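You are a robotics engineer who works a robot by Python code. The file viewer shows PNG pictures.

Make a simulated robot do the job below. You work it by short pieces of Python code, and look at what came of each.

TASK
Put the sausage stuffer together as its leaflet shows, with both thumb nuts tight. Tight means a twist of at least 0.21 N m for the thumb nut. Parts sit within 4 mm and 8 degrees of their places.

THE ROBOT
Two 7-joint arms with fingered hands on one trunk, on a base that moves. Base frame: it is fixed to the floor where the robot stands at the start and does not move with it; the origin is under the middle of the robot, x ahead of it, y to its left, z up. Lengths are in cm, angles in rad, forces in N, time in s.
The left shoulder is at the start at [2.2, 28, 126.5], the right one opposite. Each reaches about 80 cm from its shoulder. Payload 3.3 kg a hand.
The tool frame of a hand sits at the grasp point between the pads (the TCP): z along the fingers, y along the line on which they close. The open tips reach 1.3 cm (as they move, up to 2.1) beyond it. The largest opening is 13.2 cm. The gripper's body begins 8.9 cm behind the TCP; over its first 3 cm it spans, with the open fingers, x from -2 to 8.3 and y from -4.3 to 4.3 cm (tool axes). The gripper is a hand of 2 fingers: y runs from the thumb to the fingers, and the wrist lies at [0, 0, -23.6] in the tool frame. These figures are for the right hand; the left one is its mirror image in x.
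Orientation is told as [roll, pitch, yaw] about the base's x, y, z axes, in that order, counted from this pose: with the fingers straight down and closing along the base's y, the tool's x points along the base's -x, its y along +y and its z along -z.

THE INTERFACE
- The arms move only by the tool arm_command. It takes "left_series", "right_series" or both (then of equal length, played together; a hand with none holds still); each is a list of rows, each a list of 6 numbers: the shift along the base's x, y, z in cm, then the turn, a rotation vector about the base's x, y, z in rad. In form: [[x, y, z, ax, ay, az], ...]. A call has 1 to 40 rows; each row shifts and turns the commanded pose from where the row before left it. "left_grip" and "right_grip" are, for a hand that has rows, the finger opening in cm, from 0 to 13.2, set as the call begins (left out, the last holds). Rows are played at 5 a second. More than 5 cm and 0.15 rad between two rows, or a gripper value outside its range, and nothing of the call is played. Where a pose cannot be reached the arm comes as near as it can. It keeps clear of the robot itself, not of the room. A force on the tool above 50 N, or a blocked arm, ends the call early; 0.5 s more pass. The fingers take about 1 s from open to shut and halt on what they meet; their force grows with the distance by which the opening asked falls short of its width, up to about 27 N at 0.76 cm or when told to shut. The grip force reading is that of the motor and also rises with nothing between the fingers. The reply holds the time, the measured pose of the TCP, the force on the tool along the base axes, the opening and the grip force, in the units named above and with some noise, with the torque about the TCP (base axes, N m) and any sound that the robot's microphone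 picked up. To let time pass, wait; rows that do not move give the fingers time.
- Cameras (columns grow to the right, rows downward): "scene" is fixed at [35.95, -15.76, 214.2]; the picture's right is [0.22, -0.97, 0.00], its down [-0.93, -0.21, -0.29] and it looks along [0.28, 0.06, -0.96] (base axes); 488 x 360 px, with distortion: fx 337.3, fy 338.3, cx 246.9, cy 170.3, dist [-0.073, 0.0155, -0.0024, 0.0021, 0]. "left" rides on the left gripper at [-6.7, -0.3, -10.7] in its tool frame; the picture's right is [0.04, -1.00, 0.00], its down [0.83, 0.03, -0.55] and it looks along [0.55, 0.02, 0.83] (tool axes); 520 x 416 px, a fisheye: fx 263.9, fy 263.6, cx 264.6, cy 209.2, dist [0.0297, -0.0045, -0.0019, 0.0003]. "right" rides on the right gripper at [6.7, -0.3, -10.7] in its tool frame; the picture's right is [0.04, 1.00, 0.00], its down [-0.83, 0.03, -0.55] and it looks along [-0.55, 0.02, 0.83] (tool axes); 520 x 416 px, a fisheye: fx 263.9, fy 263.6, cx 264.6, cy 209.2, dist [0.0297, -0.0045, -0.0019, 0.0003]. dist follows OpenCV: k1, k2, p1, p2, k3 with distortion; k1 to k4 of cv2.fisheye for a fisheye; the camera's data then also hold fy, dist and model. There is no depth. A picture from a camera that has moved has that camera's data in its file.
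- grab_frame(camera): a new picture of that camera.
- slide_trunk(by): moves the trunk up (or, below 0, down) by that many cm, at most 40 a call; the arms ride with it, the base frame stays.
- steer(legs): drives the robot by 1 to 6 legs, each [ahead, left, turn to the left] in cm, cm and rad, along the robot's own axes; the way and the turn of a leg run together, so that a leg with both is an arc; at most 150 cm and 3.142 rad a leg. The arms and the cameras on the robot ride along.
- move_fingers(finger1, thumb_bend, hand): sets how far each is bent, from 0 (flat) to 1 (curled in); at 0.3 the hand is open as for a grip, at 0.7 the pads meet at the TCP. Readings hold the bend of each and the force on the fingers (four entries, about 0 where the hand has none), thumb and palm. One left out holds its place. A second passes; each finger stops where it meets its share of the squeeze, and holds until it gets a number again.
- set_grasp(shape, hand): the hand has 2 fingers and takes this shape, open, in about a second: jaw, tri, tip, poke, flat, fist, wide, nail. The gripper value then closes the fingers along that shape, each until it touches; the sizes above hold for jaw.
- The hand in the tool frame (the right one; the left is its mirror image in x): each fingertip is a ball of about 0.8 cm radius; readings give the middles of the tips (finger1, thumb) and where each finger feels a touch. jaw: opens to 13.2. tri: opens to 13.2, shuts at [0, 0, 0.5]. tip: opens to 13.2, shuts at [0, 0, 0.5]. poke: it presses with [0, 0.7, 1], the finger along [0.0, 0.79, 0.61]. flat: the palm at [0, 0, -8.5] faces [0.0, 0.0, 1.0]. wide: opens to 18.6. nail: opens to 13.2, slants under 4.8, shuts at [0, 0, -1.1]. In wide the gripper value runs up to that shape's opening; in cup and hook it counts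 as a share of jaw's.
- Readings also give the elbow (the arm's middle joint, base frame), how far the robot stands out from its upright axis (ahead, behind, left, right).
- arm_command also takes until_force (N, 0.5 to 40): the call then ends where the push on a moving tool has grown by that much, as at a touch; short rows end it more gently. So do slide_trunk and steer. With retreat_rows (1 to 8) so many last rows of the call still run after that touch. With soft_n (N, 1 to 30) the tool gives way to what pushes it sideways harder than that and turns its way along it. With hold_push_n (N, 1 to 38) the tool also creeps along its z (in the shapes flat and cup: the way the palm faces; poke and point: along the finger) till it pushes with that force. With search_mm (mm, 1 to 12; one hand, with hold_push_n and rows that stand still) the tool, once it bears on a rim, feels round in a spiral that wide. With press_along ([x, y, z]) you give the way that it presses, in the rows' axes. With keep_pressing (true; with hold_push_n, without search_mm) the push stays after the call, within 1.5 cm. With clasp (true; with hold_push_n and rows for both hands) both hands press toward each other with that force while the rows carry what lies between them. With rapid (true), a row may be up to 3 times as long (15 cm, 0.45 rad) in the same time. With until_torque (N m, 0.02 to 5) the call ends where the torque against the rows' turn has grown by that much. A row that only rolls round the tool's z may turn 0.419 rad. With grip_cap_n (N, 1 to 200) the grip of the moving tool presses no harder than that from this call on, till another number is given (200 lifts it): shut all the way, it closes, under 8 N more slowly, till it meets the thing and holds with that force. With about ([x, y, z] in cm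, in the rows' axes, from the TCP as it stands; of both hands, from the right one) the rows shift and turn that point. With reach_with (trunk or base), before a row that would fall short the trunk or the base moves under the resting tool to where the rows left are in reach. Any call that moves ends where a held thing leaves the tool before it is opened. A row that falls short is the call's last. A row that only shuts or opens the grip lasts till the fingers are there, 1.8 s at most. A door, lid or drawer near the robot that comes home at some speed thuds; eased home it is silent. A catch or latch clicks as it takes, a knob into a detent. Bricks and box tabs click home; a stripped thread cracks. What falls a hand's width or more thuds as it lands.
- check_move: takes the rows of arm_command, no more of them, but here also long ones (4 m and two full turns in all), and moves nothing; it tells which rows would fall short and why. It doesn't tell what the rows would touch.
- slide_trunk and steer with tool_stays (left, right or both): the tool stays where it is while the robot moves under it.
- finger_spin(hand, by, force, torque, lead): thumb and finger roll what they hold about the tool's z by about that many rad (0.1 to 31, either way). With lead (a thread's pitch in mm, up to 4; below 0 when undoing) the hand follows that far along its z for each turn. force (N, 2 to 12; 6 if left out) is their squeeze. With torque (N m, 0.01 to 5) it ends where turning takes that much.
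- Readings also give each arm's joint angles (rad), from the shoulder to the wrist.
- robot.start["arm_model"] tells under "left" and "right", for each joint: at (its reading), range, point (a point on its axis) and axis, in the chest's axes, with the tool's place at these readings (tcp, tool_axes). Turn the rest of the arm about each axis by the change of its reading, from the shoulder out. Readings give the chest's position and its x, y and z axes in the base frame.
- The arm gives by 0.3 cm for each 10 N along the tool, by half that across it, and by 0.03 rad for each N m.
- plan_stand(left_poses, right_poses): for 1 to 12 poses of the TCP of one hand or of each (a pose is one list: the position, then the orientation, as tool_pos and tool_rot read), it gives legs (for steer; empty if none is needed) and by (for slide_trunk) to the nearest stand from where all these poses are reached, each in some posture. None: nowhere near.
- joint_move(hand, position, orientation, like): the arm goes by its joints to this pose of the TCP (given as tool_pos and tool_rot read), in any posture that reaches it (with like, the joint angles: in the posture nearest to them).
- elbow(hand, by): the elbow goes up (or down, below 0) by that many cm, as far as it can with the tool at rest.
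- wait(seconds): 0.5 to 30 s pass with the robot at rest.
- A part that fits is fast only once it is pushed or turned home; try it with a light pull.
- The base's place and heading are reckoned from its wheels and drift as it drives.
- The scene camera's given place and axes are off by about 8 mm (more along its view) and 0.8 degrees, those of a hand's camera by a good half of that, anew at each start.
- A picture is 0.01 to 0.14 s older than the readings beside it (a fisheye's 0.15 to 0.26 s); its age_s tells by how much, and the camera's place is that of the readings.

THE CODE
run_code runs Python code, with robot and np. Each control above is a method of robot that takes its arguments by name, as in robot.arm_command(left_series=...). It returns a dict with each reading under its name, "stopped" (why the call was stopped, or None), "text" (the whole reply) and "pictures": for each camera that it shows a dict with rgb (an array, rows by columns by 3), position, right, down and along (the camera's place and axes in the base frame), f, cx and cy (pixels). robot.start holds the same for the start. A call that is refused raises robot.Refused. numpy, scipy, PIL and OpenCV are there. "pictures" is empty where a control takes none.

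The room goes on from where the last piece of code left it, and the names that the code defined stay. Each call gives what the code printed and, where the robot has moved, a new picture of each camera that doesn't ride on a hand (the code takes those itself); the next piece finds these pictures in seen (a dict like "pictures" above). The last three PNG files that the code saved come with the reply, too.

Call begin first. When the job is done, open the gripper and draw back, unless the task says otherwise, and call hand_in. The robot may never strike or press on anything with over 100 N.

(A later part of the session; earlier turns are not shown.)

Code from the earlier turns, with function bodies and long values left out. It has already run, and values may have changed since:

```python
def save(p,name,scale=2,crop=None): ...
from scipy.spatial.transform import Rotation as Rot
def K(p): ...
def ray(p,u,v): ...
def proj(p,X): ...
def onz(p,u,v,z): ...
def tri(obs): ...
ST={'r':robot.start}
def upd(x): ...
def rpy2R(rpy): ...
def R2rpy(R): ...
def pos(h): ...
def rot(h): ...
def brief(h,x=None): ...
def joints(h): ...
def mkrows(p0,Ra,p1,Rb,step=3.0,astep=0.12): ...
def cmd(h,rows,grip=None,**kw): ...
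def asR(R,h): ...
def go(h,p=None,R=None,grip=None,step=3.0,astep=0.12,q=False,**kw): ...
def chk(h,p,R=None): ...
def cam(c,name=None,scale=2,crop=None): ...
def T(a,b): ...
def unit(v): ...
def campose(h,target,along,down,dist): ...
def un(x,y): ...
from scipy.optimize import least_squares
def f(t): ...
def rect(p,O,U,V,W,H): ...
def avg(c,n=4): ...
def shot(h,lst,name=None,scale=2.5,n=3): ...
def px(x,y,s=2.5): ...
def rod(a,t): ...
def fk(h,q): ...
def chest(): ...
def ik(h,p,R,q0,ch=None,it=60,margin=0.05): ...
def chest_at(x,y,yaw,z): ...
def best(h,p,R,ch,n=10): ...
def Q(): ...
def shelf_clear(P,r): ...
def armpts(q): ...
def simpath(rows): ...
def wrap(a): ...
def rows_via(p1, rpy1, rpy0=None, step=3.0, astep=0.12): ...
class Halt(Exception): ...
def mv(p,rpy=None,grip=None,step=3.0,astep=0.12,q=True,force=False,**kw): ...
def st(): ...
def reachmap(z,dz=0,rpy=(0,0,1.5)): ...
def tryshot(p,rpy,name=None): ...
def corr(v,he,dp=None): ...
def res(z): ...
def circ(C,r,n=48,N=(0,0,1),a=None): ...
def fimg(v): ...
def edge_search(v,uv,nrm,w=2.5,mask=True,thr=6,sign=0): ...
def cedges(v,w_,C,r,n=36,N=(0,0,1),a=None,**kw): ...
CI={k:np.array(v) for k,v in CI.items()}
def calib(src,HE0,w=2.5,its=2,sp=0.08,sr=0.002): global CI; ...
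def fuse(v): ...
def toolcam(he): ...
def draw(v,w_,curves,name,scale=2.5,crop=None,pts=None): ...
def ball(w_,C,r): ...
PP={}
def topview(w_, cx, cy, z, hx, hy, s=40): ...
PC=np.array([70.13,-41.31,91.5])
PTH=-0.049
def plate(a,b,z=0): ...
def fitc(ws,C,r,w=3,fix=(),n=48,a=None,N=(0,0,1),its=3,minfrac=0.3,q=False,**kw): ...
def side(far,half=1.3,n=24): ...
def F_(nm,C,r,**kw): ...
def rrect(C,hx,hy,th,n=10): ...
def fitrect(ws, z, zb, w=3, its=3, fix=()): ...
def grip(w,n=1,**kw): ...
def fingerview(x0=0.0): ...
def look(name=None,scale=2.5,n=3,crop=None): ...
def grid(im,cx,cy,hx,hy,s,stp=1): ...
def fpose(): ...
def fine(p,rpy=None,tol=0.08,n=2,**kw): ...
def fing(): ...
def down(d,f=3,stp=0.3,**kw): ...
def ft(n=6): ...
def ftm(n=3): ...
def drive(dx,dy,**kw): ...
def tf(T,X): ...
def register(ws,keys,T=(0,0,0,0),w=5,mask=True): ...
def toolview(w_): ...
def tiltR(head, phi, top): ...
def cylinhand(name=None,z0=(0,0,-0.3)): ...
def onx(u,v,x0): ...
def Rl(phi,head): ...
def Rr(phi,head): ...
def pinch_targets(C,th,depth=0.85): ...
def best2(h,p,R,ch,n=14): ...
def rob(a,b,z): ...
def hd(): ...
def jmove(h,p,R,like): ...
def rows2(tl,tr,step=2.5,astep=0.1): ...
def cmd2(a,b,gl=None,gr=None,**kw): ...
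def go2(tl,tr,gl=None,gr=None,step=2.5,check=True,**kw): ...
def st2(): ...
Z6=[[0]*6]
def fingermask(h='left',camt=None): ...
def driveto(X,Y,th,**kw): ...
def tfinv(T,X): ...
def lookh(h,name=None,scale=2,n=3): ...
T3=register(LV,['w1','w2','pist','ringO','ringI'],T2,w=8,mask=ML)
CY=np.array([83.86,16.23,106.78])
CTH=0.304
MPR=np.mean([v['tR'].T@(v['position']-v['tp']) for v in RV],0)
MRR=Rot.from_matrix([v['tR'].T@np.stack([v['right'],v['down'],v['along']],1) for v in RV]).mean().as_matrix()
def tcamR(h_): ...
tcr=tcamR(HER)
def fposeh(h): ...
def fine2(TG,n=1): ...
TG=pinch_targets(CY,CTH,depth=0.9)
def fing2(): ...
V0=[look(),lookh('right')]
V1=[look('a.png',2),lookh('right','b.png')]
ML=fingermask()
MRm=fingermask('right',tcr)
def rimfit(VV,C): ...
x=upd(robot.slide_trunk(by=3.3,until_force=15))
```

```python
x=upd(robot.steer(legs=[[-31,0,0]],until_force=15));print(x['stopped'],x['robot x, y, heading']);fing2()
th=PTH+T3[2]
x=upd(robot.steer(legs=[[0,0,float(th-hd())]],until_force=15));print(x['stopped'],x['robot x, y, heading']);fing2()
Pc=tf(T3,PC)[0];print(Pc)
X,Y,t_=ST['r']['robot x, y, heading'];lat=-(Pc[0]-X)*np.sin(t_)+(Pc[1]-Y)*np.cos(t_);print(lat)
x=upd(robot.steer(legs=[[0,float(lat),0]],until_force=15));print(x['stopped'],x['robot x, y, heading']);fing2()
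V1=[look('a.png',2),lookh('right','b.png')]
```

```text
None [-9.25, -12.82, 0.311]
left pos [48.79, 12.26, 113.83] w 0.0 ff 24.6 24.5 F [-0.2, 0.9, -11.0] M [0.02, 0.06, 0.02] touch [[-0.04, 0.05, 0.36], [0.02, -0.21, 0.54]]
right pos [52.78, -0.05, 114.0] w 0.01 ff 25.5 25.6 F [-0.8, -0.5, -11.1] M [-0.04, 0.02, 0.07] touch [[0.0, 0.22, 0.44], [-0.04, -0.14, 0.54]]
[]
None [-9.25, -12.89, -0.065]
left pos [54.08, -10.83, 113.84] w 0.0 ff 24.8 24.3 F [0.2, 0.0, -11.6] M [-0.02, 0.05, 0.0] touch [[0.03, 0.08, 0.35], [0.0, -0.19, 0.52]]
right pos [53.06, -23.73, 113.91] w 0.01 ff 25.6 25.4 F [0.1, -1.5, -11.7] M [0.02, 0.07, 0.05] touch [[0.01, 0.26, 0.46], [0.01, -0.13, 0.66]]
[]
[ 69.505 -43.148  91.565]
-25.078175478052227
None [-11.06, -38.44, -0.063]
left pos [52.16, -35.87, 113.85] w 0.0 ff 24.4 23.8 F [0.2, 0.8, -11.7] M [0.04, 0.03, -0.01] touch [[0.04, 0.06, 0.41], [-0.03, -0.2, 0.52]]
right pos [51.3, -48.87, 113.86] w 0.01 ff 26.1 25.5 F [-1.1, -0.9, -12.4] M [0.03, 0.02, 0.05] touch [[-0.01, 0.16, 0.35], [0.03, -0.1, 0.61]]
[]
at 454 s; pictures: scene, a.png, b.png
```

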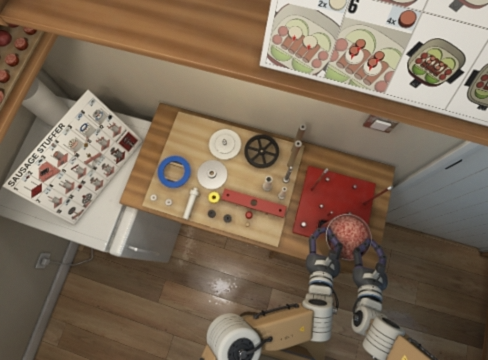

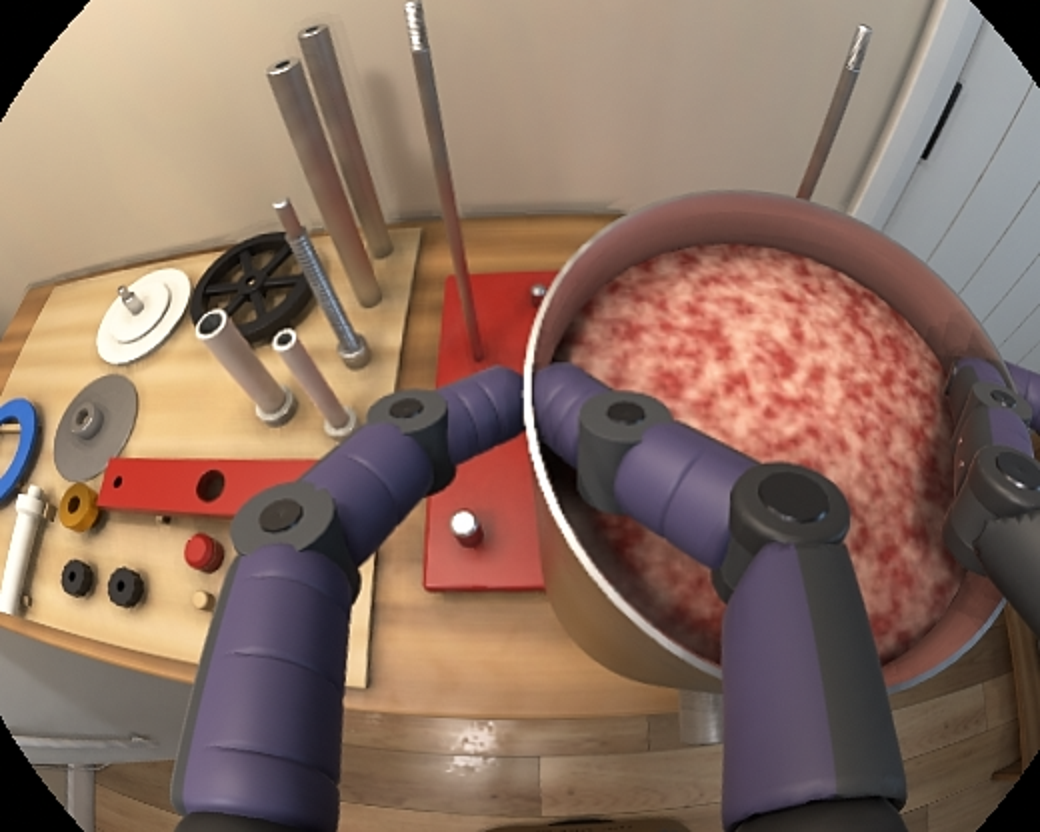

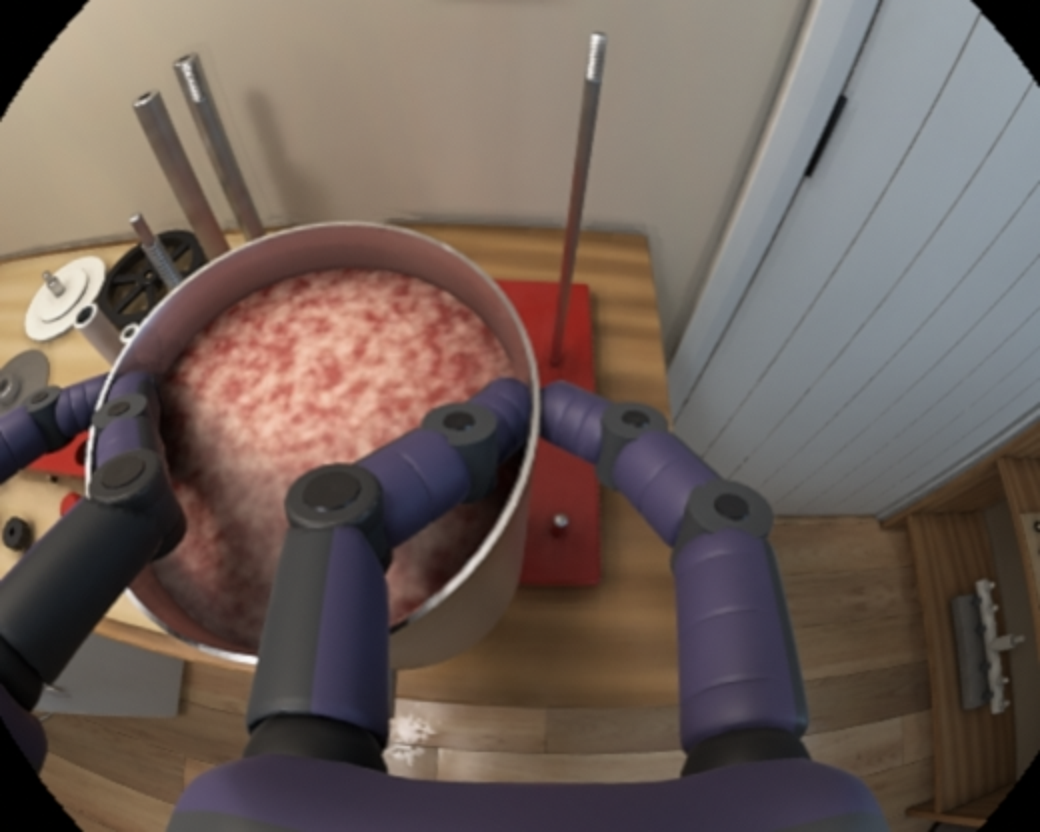

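```python
PP['pegL']=CI['pegL'][:3].copy();PP['pFL']=plate(5.18,5.18,0);PP['pFL'][2]=93.1
for k in('thick','thin','b1','b2','b3'): PP[k]=CI[k][:3].copy()
def regpts(obs,T):
    def rs(t): return np.r_[np.concatenate([proj(w_,tf(t,PP[k]))[0]-px(*uv,2) for w_,k,uv in obs]),t[3]/0.2]
    so=least_squares(rs,T,loss='soft_l1');print('T',so.x.round(4),so.fun.round(1));return so.x
a,b=V1
T4=regpts([(a,'pegL',(463,522)),(a,'thick',(211,324)),(a,'thin',(285,340)),(a,'b2',(210,485)),(a,'b1',(118,482)),(a,'rbL',(478,358)),(a,'pFL',(538,291)),(b,'pegR',(561,521)),(b,'rbR',(556,363))],T3)
print(tri([(a,*px(413,5,2)),(b,*px(186,60,2))]),tri([(a,*px(864,28,2)),(b,*px(598,37,2))]),tf(T4,[PP['rbL'],PP['rbR']]))
def held():
    L_,RL=fposeh('left');R_,RR=fposeh('right');c=0.5*(L_+0.4*RL[:,2]+R_+0.4*RR[:,2]);d=L_-R_;return c,np.arctan2(-d[0],d[1]),d[2]
c,ang,dz=held();Pc=tf(T4,PC)[0];print('held',c,ang,dz,'plate',Pc,PTH+T4[2],'base',ST['r']['robot x, y, heading'])
```

```text
T [-0.589 -1.158 -0.021 -0.072] [-0.3  0.3 -0.3 -0.2 -0.6 -0.1  0.3  0.2  0.1 -0.4  0.5  0.4  0.7  0.6  0.2 -0.2 -0.3 -0.7 -0.4]
(array([ 69.72, -32.83, 117.04]), [0.0, 0.0]) (array([ 68.31, -52.27, 117.01]), [0.14, 0.14]) [[ 69.679 -32.77   91.638]
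 [ 68.285 -52.336  91.838]]
held [ 52.088 -42.387 113.672] -0.06525116001390109 0.014742129587503428 plate [ 68.997 -42.568  91.428] -0.06965799589183214 base [-11.06, -38.43, -0.063]
at 454 s; pictures: none, as the robot has not moved
```

```python
x=upd(robot.steer(legs=[[0,0.9,0],[12.5,0,0]],until_force=8));print(x['stopped'],x['robot x, y, heading']);fing2()
V1=[look(),lookh('right')]
def ov(w_,T,name,scale=2,crop=None,extra=()):
    cs=[circ(tf(T,PP[k])[0],r_,14) for k,r_ in (('pegL',.64),('pegR',.35),('thick',.9),('thin',.5),('b2',1.26),('b3',.5),('pNL',.5),('pNR',.5),('pFL',.5),('pFR',.5),('pinL',.35),('pinR',.35))]
    for k in('rbL','rbR'):
        for z in (91.7,117.05): cs.append(circ([*tf(T,PP[k])[0][:2],z],0.4,12))
    return draw(w_,w_,cs+list(extra),name,scale,crop)
ov(V1[0],T4,'a.png');ov(V1[1],T4,'b.png');
```

```text
None [1.3, -38.42, -0.063]
left pos [64.72, -35.78, 113.93] w 0.0 ff 24.5 23.7 F [0.6, 0.6, -12.0] M [0.02, 0.06, -0.06] touch [[0.05, 0.07, 0.44], [0.02, -0.17, 0.53]]
right pos [63.9, -48.82, 114.01] w 0.01 ff 26.0 25.3 F [1.1, -1.6, -11.6] M [0.02, 0.05, 0.05] touch [[0.05, 0.22, 0.39], [0.0, -0.02, 0.59]]
[]
at 459 s; pictures: scene, a.png, b.png
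```

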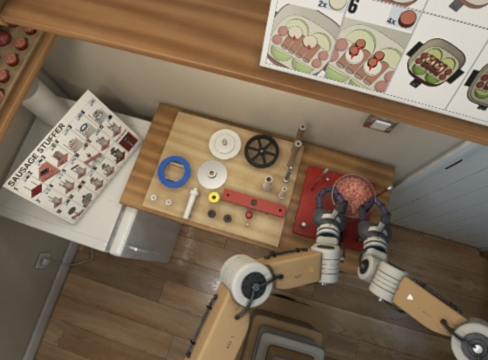

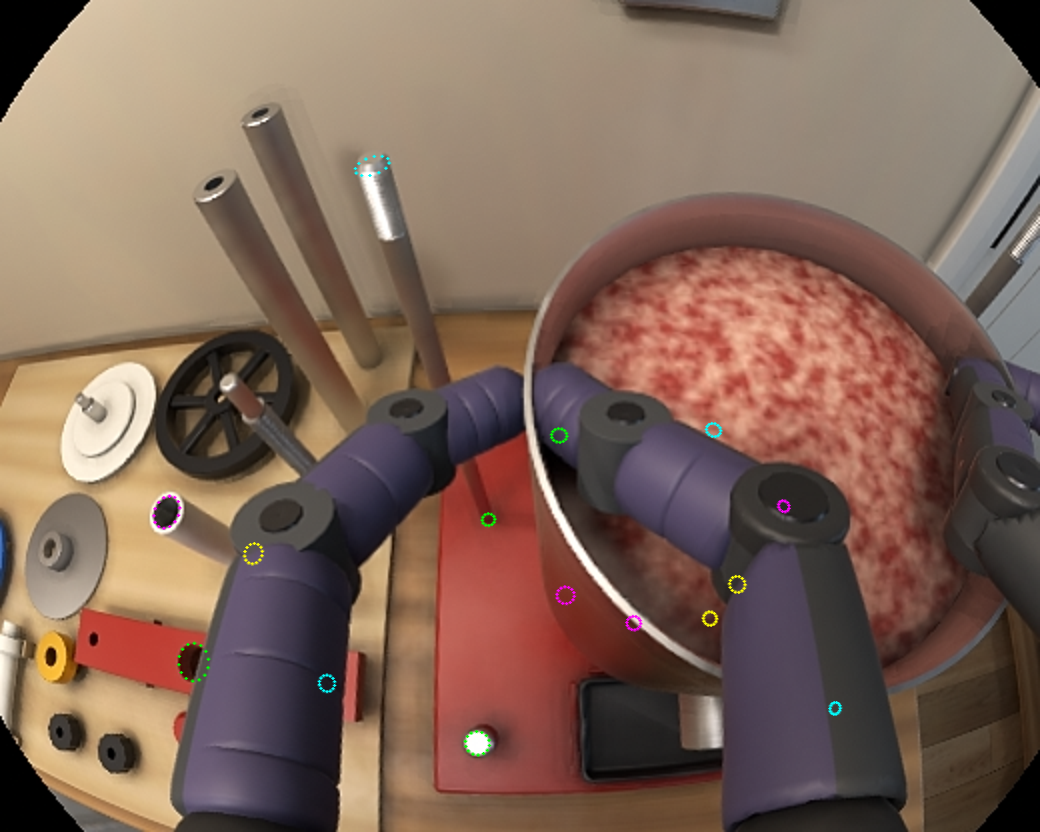

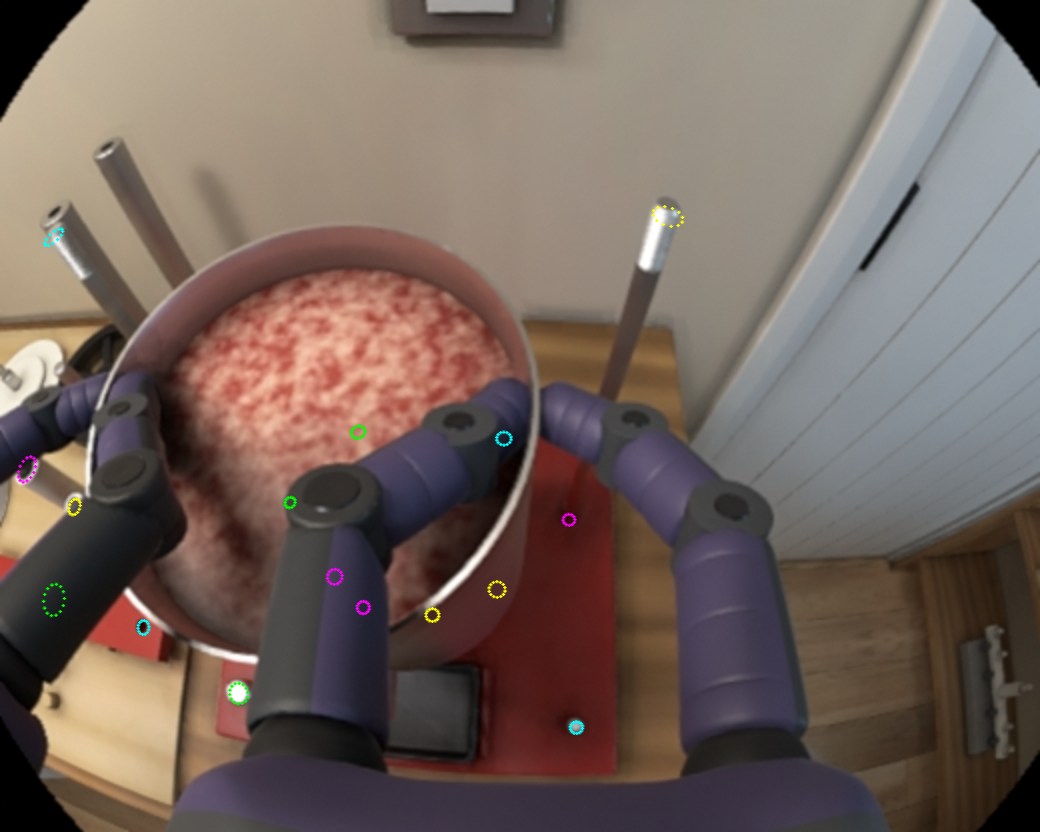

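```python
c,ang,dz=held();Pc=tf(T4,PC)[0];d=Pc-c;t_=hd();print(c,d)
x=upd(robot.steer(legs=[[float(d[0]*np.cos(t_)+d[1]*np.sin(t_))-0.1,float(-d[0]*np.sin(t_)+d[1]*np.cos(t_)),0]],until_force=5));print(x['stopped'],x['robot x, y, heading']);fing2()
V1=[look(),lookh('right')]
c,ang,dz=held();print('held',c,ang,dz,'err',Pc-c,PTH+T4[2]-ang)
def cylmodel(c,ang):
    b=np.array([c[0],c[1],c[2]+0.9-16.05]);f=np.array([-np.cos(ang),-np.sin(ang),0]);o=b+[0,0,4.08]+8.42*f
    return [circ(b,6.62,90),circ(b+[0,0,16.05],6.62,90),circ(o,1.4,24,N=f)]
ov(V1[0],T4,'a.png',2.5,extra=cylmodel(c,ang));ov(V1[1],T4,'b.png',2.5,extra=cylmodel(c,ang));
```

```text
[ 64.528 -42.247 113.774] [  4.469  -0.322 -22.346]
None [6.03, -38.53, -0.057]
left pos [69.39, -36.07, 113.86] w 0.0 ff 24.3 23.8 F [0.7, 0.2, -10.8] M [0.01, 0.01, -0.04] touch [[0.04, 0.09, 0.44], [0.06, -0.21, 0.51]]
right pos [68.5, -49.05, 113.91] w 0.01 ff 25.7 25.5 F [0.6, -0.3, -11.8] M [0.02, 0.02, 0.04] touch [[0.02, 0.2, 0.35], [-0.08, -0.17, 0.59]]
[]
held [ 69.069 -42.53  113.704] -0.06114246279031507 -0.025054592824048427 err [ -0.072  -0.038 -22.276] -0.008515533101517064
at 461 s; pictures: scene, a.png, b.png
```

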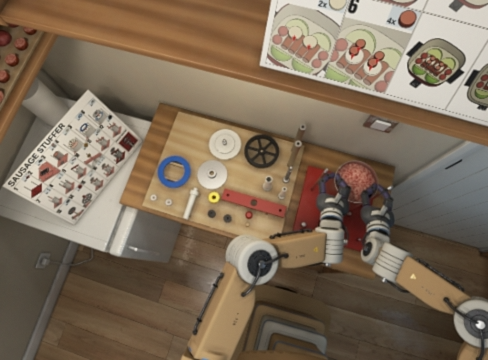

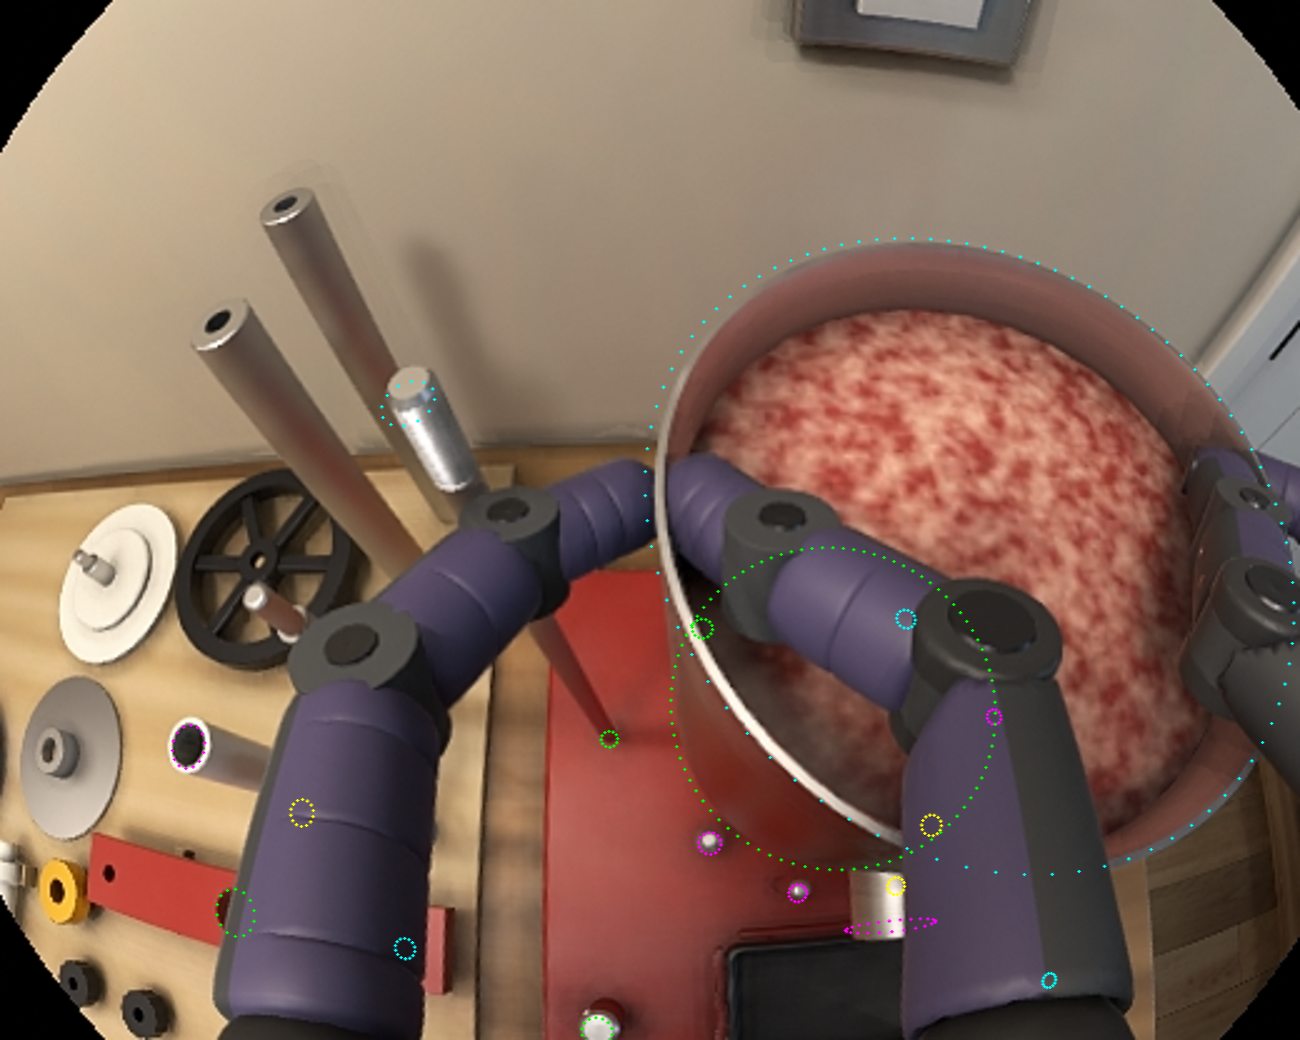

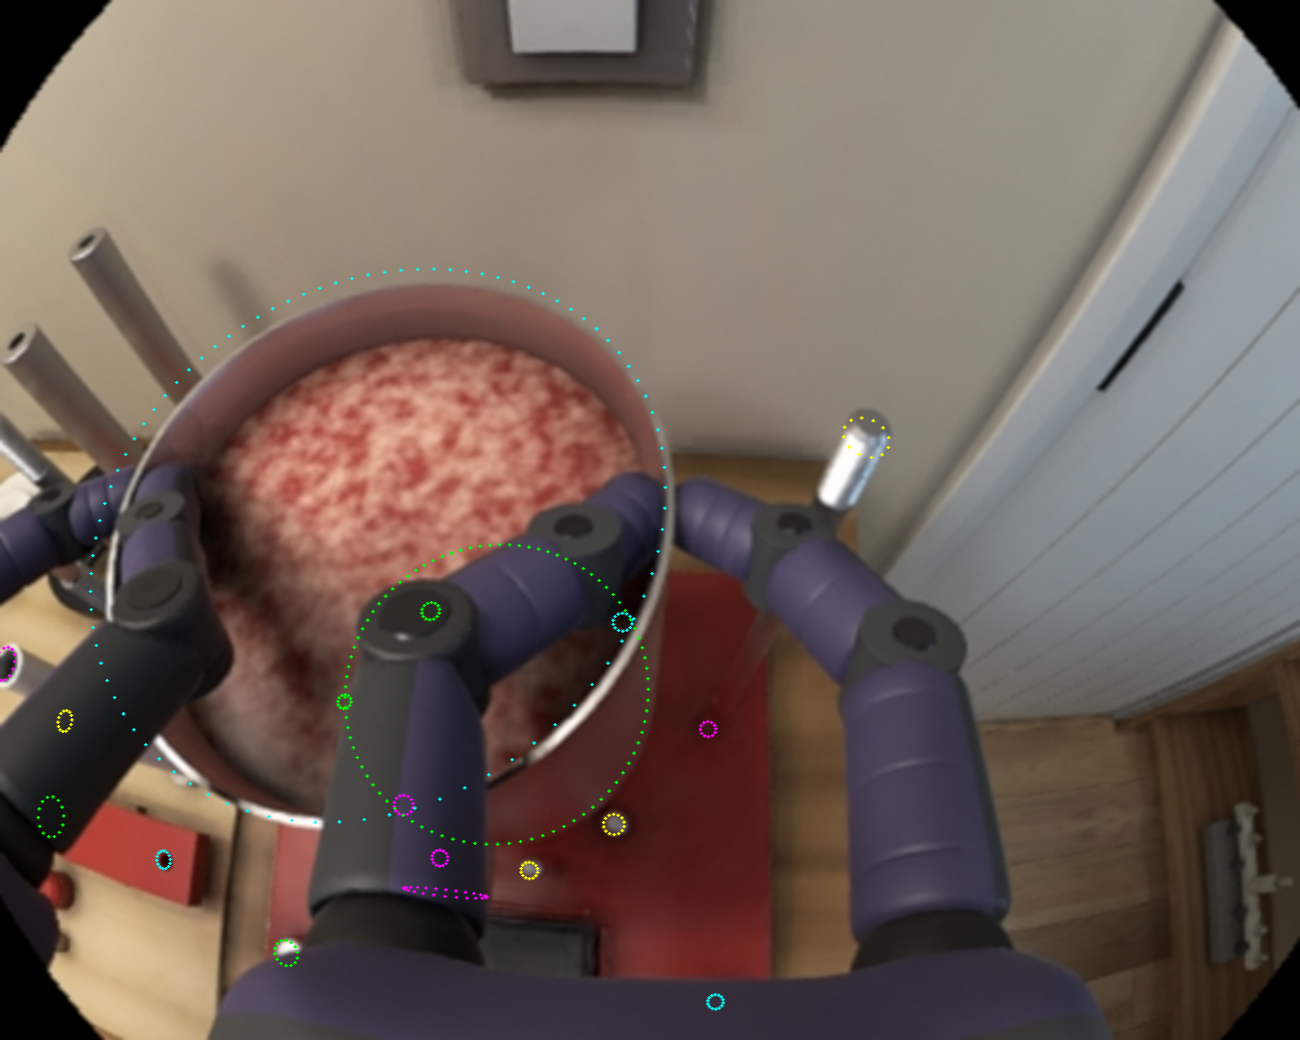

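```python
def both(d,n=1,**kw): 
    r_=[list(np.array(d,float)/n)+[0,0,0]]*n;return cmd2(r_,r_,**kw)
both([0,0,-3.0],8,until_force=5);upd(robot.wait(seconds=1));fing2()
V1=[look(),lookh('right')]
def fitcyl(w_,c,ang,M,w=4):
    z=np.r_[c+[0,0,0.9],0,0]
    def curves(z):
        Rt=Rot.from_rotvec([z[3],z[4],0]).as_matrix();ax=Rt[:,2]
        return [(z[:3],6.45,ax,np.linspace(0,2*np.pi,70),1),(z[:3]-2.14*ax,6.45,ax,ang+np.linspace(-1.0,1.0,24),0)]
    for ww in (w,2.5,2):
        E=[]
        for i,(C,r_,ax,aa,sg) in enumerate(curves(z)):
            a,e,nr=cedges(w_,w_,C,r_,N=ax,a=aa,w=ww,mask=M,sign=sg,thr=4);E.append((a,e,nr))
        def rs(z): return np.concatenate([((proj(w_,circ(cv[0],cv[1],N=cv[2],a=a))-e)*nr).sum(1) for cv,(a,e,nr) in zip(curves(z),E)]+[z[3:]/0.05])
        so=least_squares(rs,z,loss='cauchy',f_scale=0.5);z=so.x
    ax=Rot.from_rotvec([z[3],z[4],0]).as_matrix()[:,2];print('rim',z[:3],'tilt',z[3:],'bottom',z[:3]-16.05*ax,len(so.fun),np.median(np.abs(so.fun)).round(2));return z[:3],ax
c,ang,dz=held();print(c,ang,dz,'plate',Pc)
ML2=ML.copy();ML2[150:,465:]=1;MR2=MRm.copy();MR2[170:,:100]=1
for w_,M,nm,cr in ((V1[0],ML2,'a.png',(220,240,400,416)),(V1[1],MR2,'b.png',(150,240,330,416))):
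    C,ax=fitcyl(w_,c,ang,M);b=C-16.05*ax;f=unit(np.cross(ax,[-np.sin(ang),np.cos(ang),0]));o=b+4.08*ax+8.42*f
    w2=dict(w_);w2['rgb']=((w_['rgb']/255.)**0.6*255).astype(np.uint8)
    ov(w2,T4,nm,6,cr,extra=[circ(b,6.62,90,N=ax),circ(C,6.45,90,N=ax),circ(o,1.4,24,N=f)])
```

```text
left pos [69.11, -35.96, 111.0] w 0.0 ff 23.7 24.7 F [0.21, -1.29, -11.34] M [0.0, 0.06, -0.06] touch [[-0.02, 0.16, 0.41], [-0.02, -0.21, 0.44]]
right pos [68.36, -48.91, 111.07] w 0.01 ff 24.9 26.2 F [0.11, 1.12, -11.88] M [0.02, 0.05, 0.04] touch [[-0.05, 0.18, 0.41], [0.03, -0.05, 0.58]]
[]
[ 69.063 -42.468 110.843] -0.057249231950894264 -0.16771208080785982 plate [ 68.997 -42.568  91.428]
rim [ 68.744 -42.53  111.69 ] tilt [-0.006 -0.024] bottom [ 69.136 -42.622  95.645] 62 0.28
rim [ 69.026 -42.58  111.477] tilt [-0.008 -0.028] bottom [ 69.469 -42.713  95.434] 64 0.17
at 466 s; pictures: scene, a.png, b.png
```

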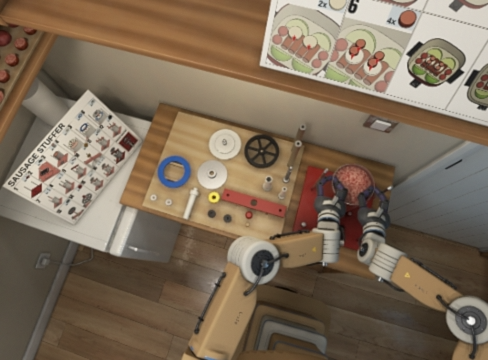

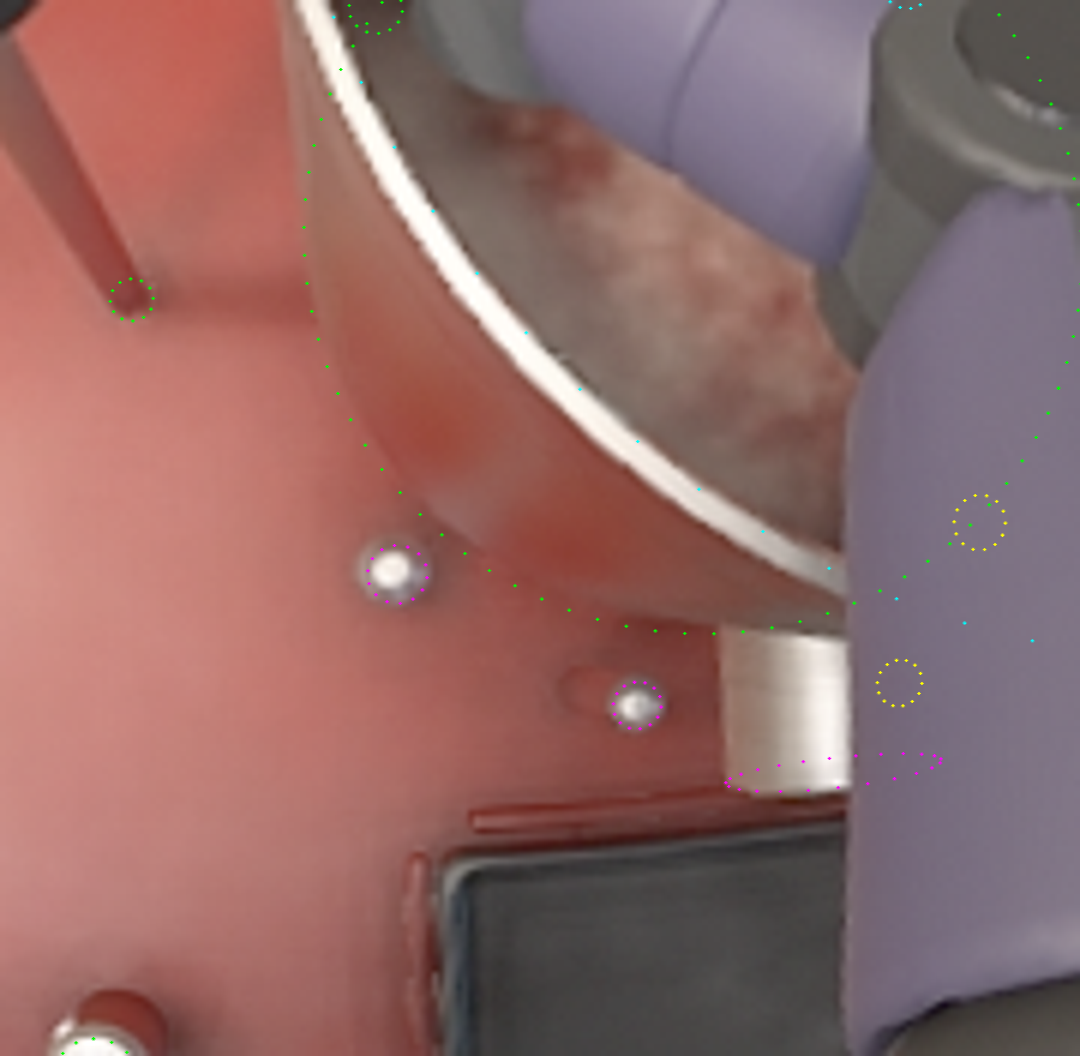

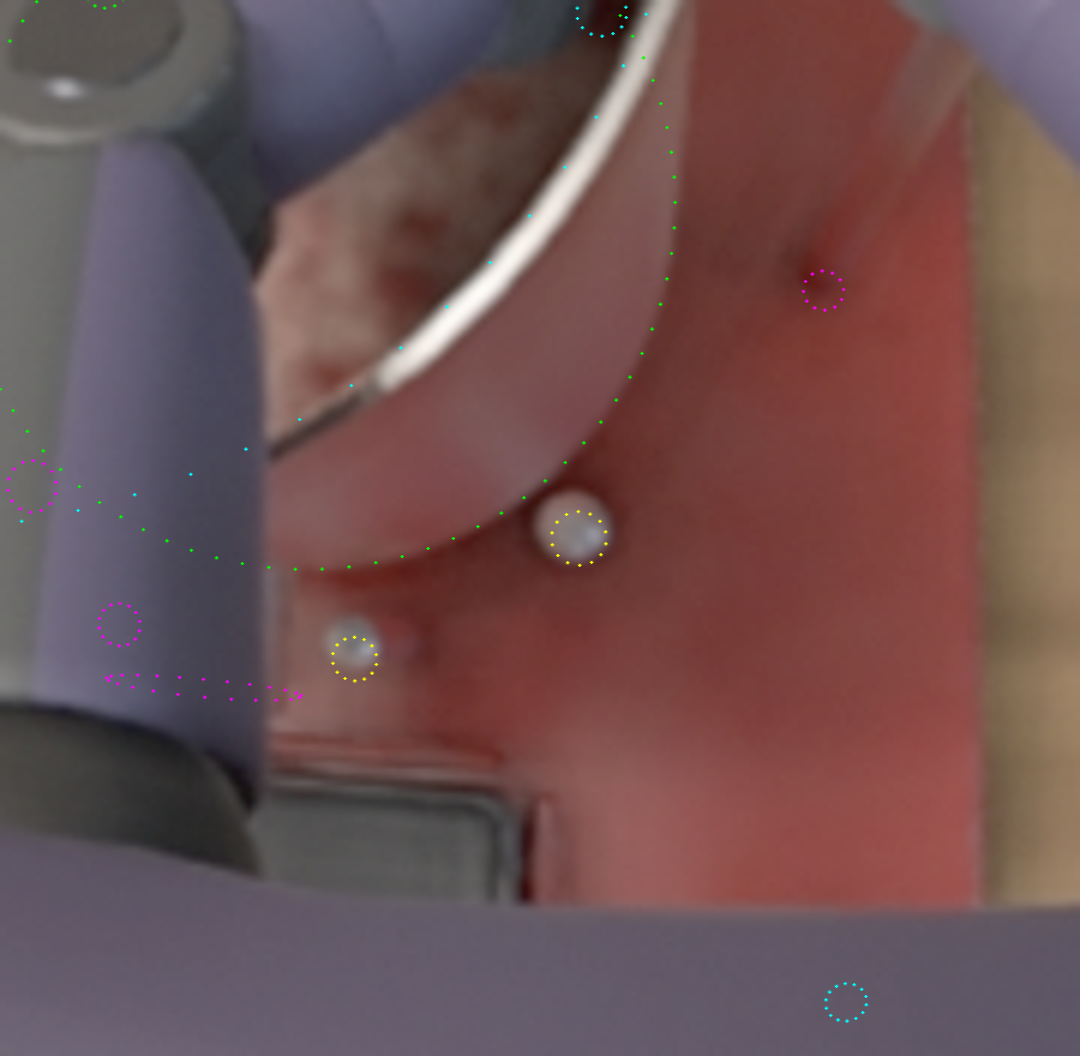

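```python
both([-0.28,0.08,-1.2],4,until_force=4);upd(robot.wait(seconds=0.7));fing2();print(held())
both([0,0,-2.2],11,until_force=4);upd(robot.wait(seconds=0.7));fing2();print(held())
V1=[look(),lookh('right')]
def show2(V1):
    c,ang,dz=held()
    for w_,M,nm,cr in ((V1[0],ML2,'a.png',(220,240,400,416)),(V1[1],MR2,'b.png',(150,240,330,416))):
        C,ax=fitcyl(w_,c,ang,M);b=C-16.05*ax;f=unit(np.cross(ax,[-np.sin(ang),np.cos(ang),0]));o=b+4.08*ax+8.42*f
        w2=dict(w_);w2['rgb']=((w_['rgb']/255.)**0.6*255).astype(np.uint8)
        ov(w2,T4,nm,5,cr,extra=[circ(b,6.62,90,N=ax),circ(C,6.45,90,N=ax),circ(o,1.4,24,N=f)])
show2(V1)
```

```text
left pos [68.85, -35.86, 109.71] w 0.0 ff 24.0 25.0 F [-0.04, -1.12, -11.4] M [-0.02, 0.04, -0.03] touch [[-0.01, 0.09, 0.45], [0.02, -0.15, 0.46]]
right pos [67.95, -48.71, 109.85] w 0.01 ff 24.8 26.2 F [-0.24, 0.59, -12.17] M [0.01, 0.0, 0.03] touch [[0.06, 0.21, 0.36], [-0.03, -0.13, 0.62]]
[]
(array([ 68.768, -42.317, 109.571]), np.float64(-0.06076992440627512), np.float64(-0.11489353691075621))
left pos [68.78, -35.98, 107.49] w 0.0 ff 23.6 25.2 F [-0.19, -1.67, -11.73] M [0.01, 0.07, -0.03] touch [[-0.02, 0.09, 0.38], [0.01, -0.11, 0.51]]
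right pos [67.95, -48.95, 107.59] w 0.01 ff 24.6 26.4 F [-0.24, 1.6, -11.86] M [-0.02, 0.08, 0.08] touch [[0.04, 0.22, 0.39], [-0.02, -0.04, 0.52]]
[]
(array([ 68.742, -42.449, 107.375]), np.float64(-0.058765373390437296), np.float64(-0.1350901512652598))
rim [ 68.441 -42.522 108.216] tilt [-0.005 -0.024] bottom [ 68.829 -42.596  92.171] 61 0.34
rim [ 68.739 -42.491 107.992] tilt [-0.008 -0.026] bottom [ 69.155 -42.622  91.948] 63 0.17
at 472 s; pictures: scene, a.png, b.png
```

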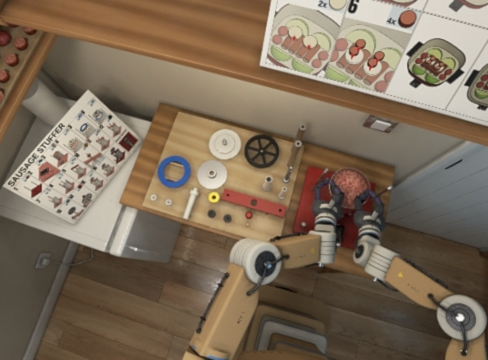

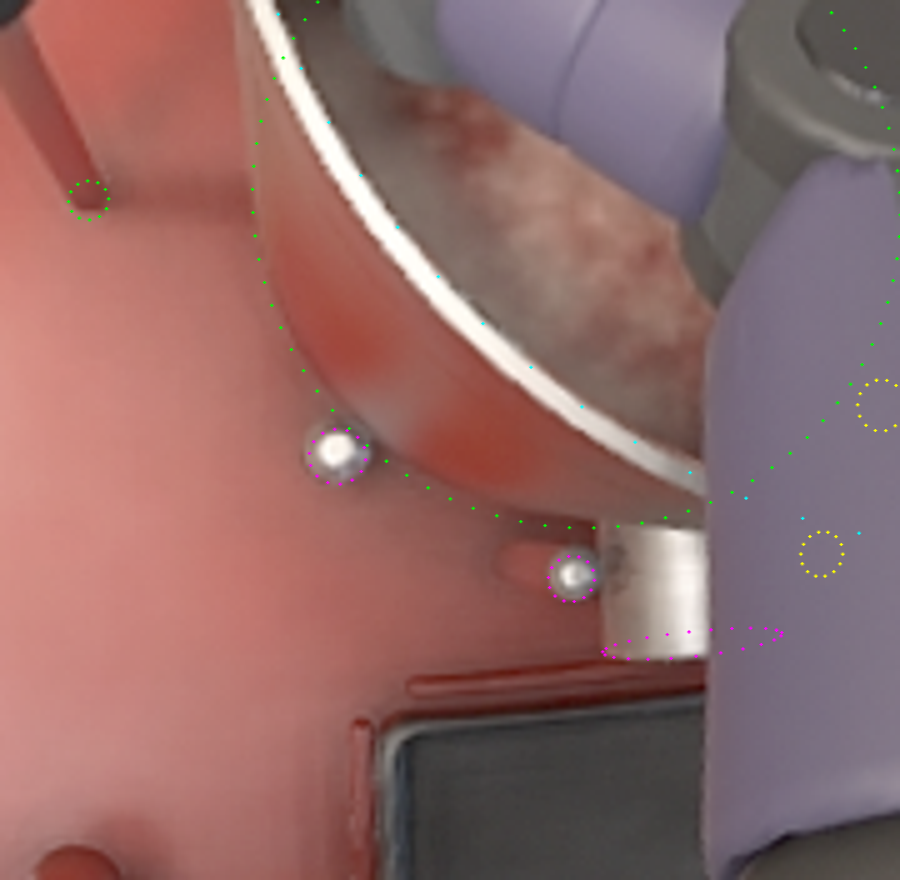

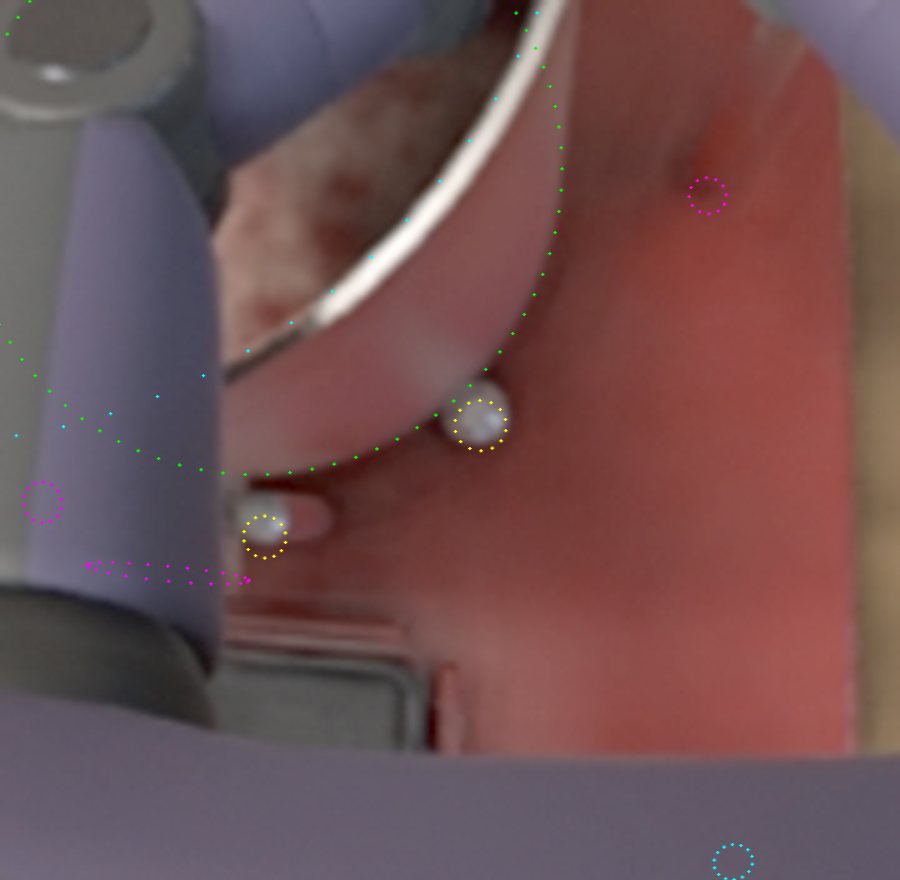

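```python
for k in range(10):
    both([0.06 if k<6 else 0,0,-0.15],1);x=upd(robot.wait(seconds=0.6))
    print(k,x['left_tool_pos'],x['right_tool_pos'],x['left_mean force'],x['right_mean force'])
    if x['left_mean force'][2]+x['right_mean force'][2]>-3: break
V1=[look(),lookh('right')];show2(V1)
```

```text
0 [68.89, -35.84, 107.41] [68.21, -48.92, 107.44] [0.19, -1.06, -11.76] [0.22, 1.35, -12.23]
1 [68.92, -35.82, 107.38] [68.19, -48.87, 107.38] [0.46, 0.46, -10.91] [-0.24, -0.51, -11.25]
2 [69.06, -35.91, 107.17] [68.28, -48.81, 107.33] [1.22, 0.64, -8.98] [0.63, -1.68, -9.78]
3 [69.19, -36.02, 107.21] [68.37, -48.84, 107.15] [2.57, -1.06, -5.02] [1.48, -0.85, -6.07]
4 [69.18, -36.05, 107.16] [68.25, -48.94, 107.28] [1.35, -2.46, 0.52] [1.24, -0.78, -2.09]
rim [ 68.789 -42.666 107.923] tilt [0.008 0.003] bottom [ 68.734 -42.537  91.874] 60 0.24
rim [ 69.075 -42.597 107.564] tilt [0.002 0.003] bottom [ 69.034 -42.568  91.514] 64 0.19
at 479 s; pictures: scene, a.png, b.png
```

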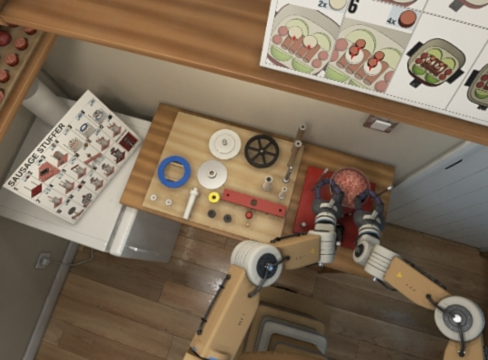

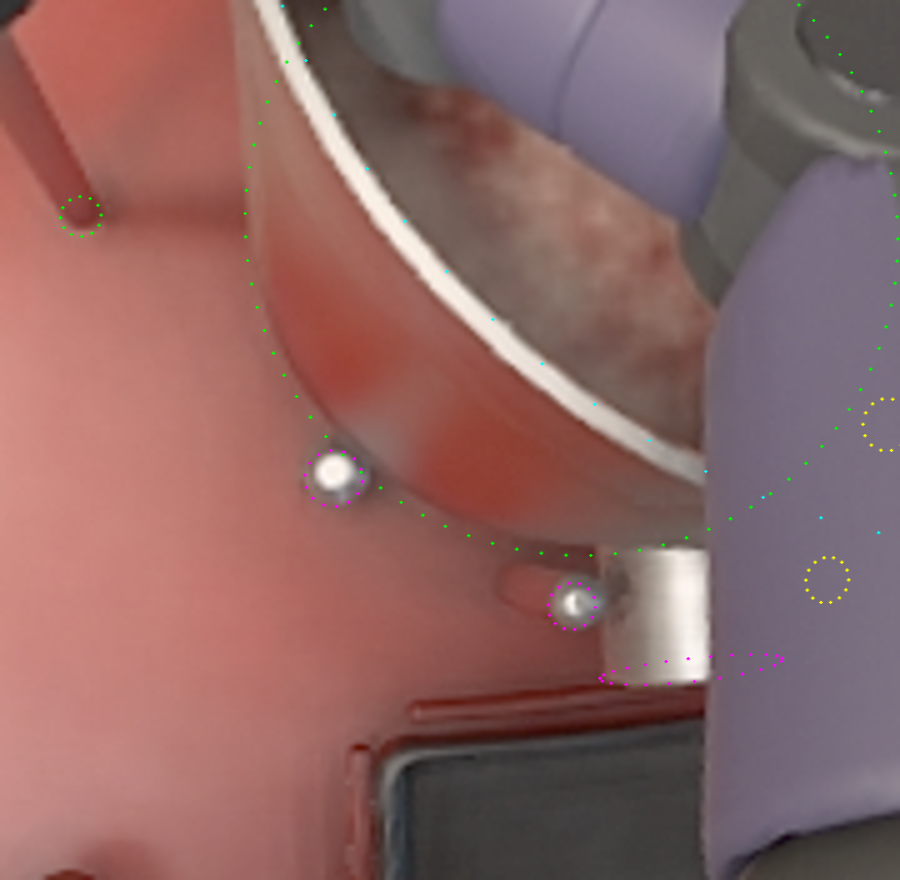

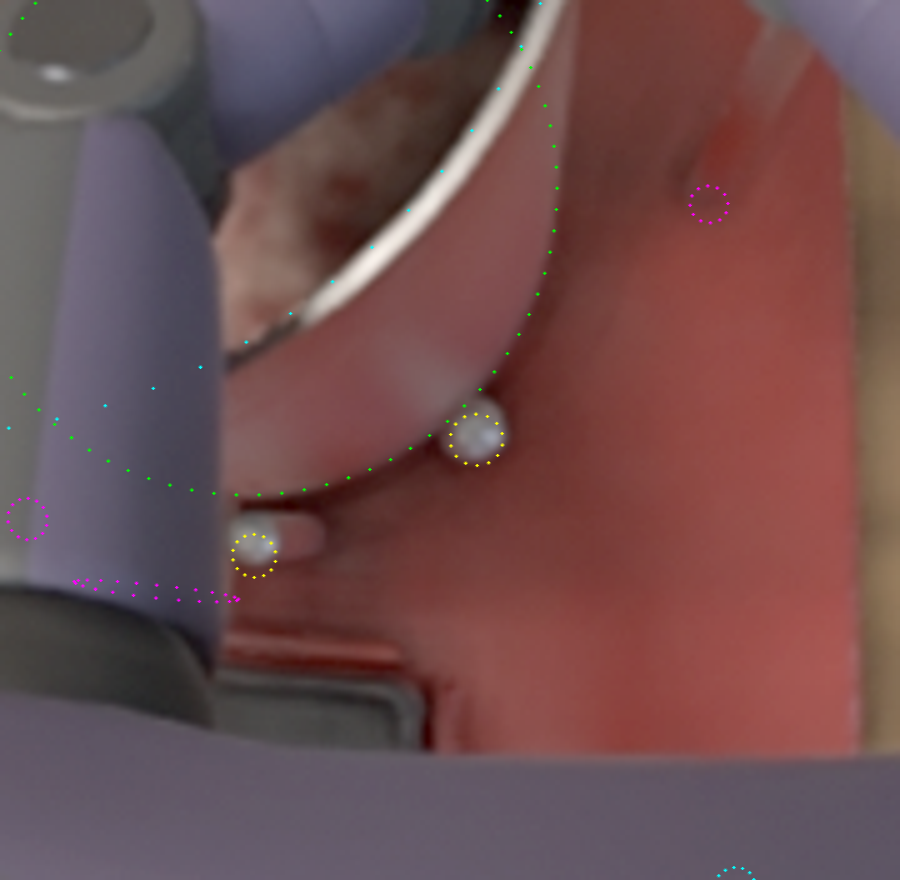

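```python
cmd2(Z6*3,Z6*3,0.9,0.9);fing2()
both([-0.5,0.03,2.6],7,until_force=5);fing2()
both([-5,0.3,2],4,until_force=5)
x=upd(robot.steer(legs=[[-12,0,0]]));print(x['stopped'],x['robot x, y, heading'])
look('a.png',2);st2()
```

```text
left pos [68.94, -35.85, 107.15] w 0.99 ff 0.0 0.0 F [0.4, -0.28, -0.96] M [-0.01, -0.03, 0.01] touch None
right pos [68.22, -48.92, 107.26] w 0.92 ff 0.1 0.0 F [0.22, -0.06, -1.94] M [-0.01, 0.04, 0.0] touch None
[]
left pos [68.59, -35.76, 109.4] w 0.99 ff 0.1 0.0 F [-0.7, 0.1, 0.1] M [-0.01, 0.04, 0.04] touch None
right pos [67.89, -48.74, 109.74] w 0.92 ff 0.0 0.0 F [-0.4, -0.6, -0.3] M [-0.01, -0.02, -0.01] touch None
[]
None [-6.28, -37.89, -0.059]
left t 489.1 pos [51.64, -34.83, 111.45] rot [0.013, -1.081, -0.068] F [0.5, -0.5, 0.0] M [0.01, -0.04, -0.02] w 0.99 gf 0.0 stop: None
left q [1.642, -0.024, -1.981, 1.496, -1.103, -0.986, -1.646] elbow [26.21, -15.03, 137.36] chest [-5.52, -37.89, 136.32]
right t 489.1 pos [50.74, -47.85, 111.42] rot [0.01, 1.082, 3.09] F [0.0, 0.5, 0.3] M [-0.01, -0.01, 0.02] w 0.92 gf 0.0 stop: None
right q [1.669, -0.031, -2.019, 1.517, -1.103, -0.969, -1.6] elbow [23.45, -64.09, 137.73] chest [-5.52, -37.89, 136.32]
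at 489 s; pictures: scene, a.png
```

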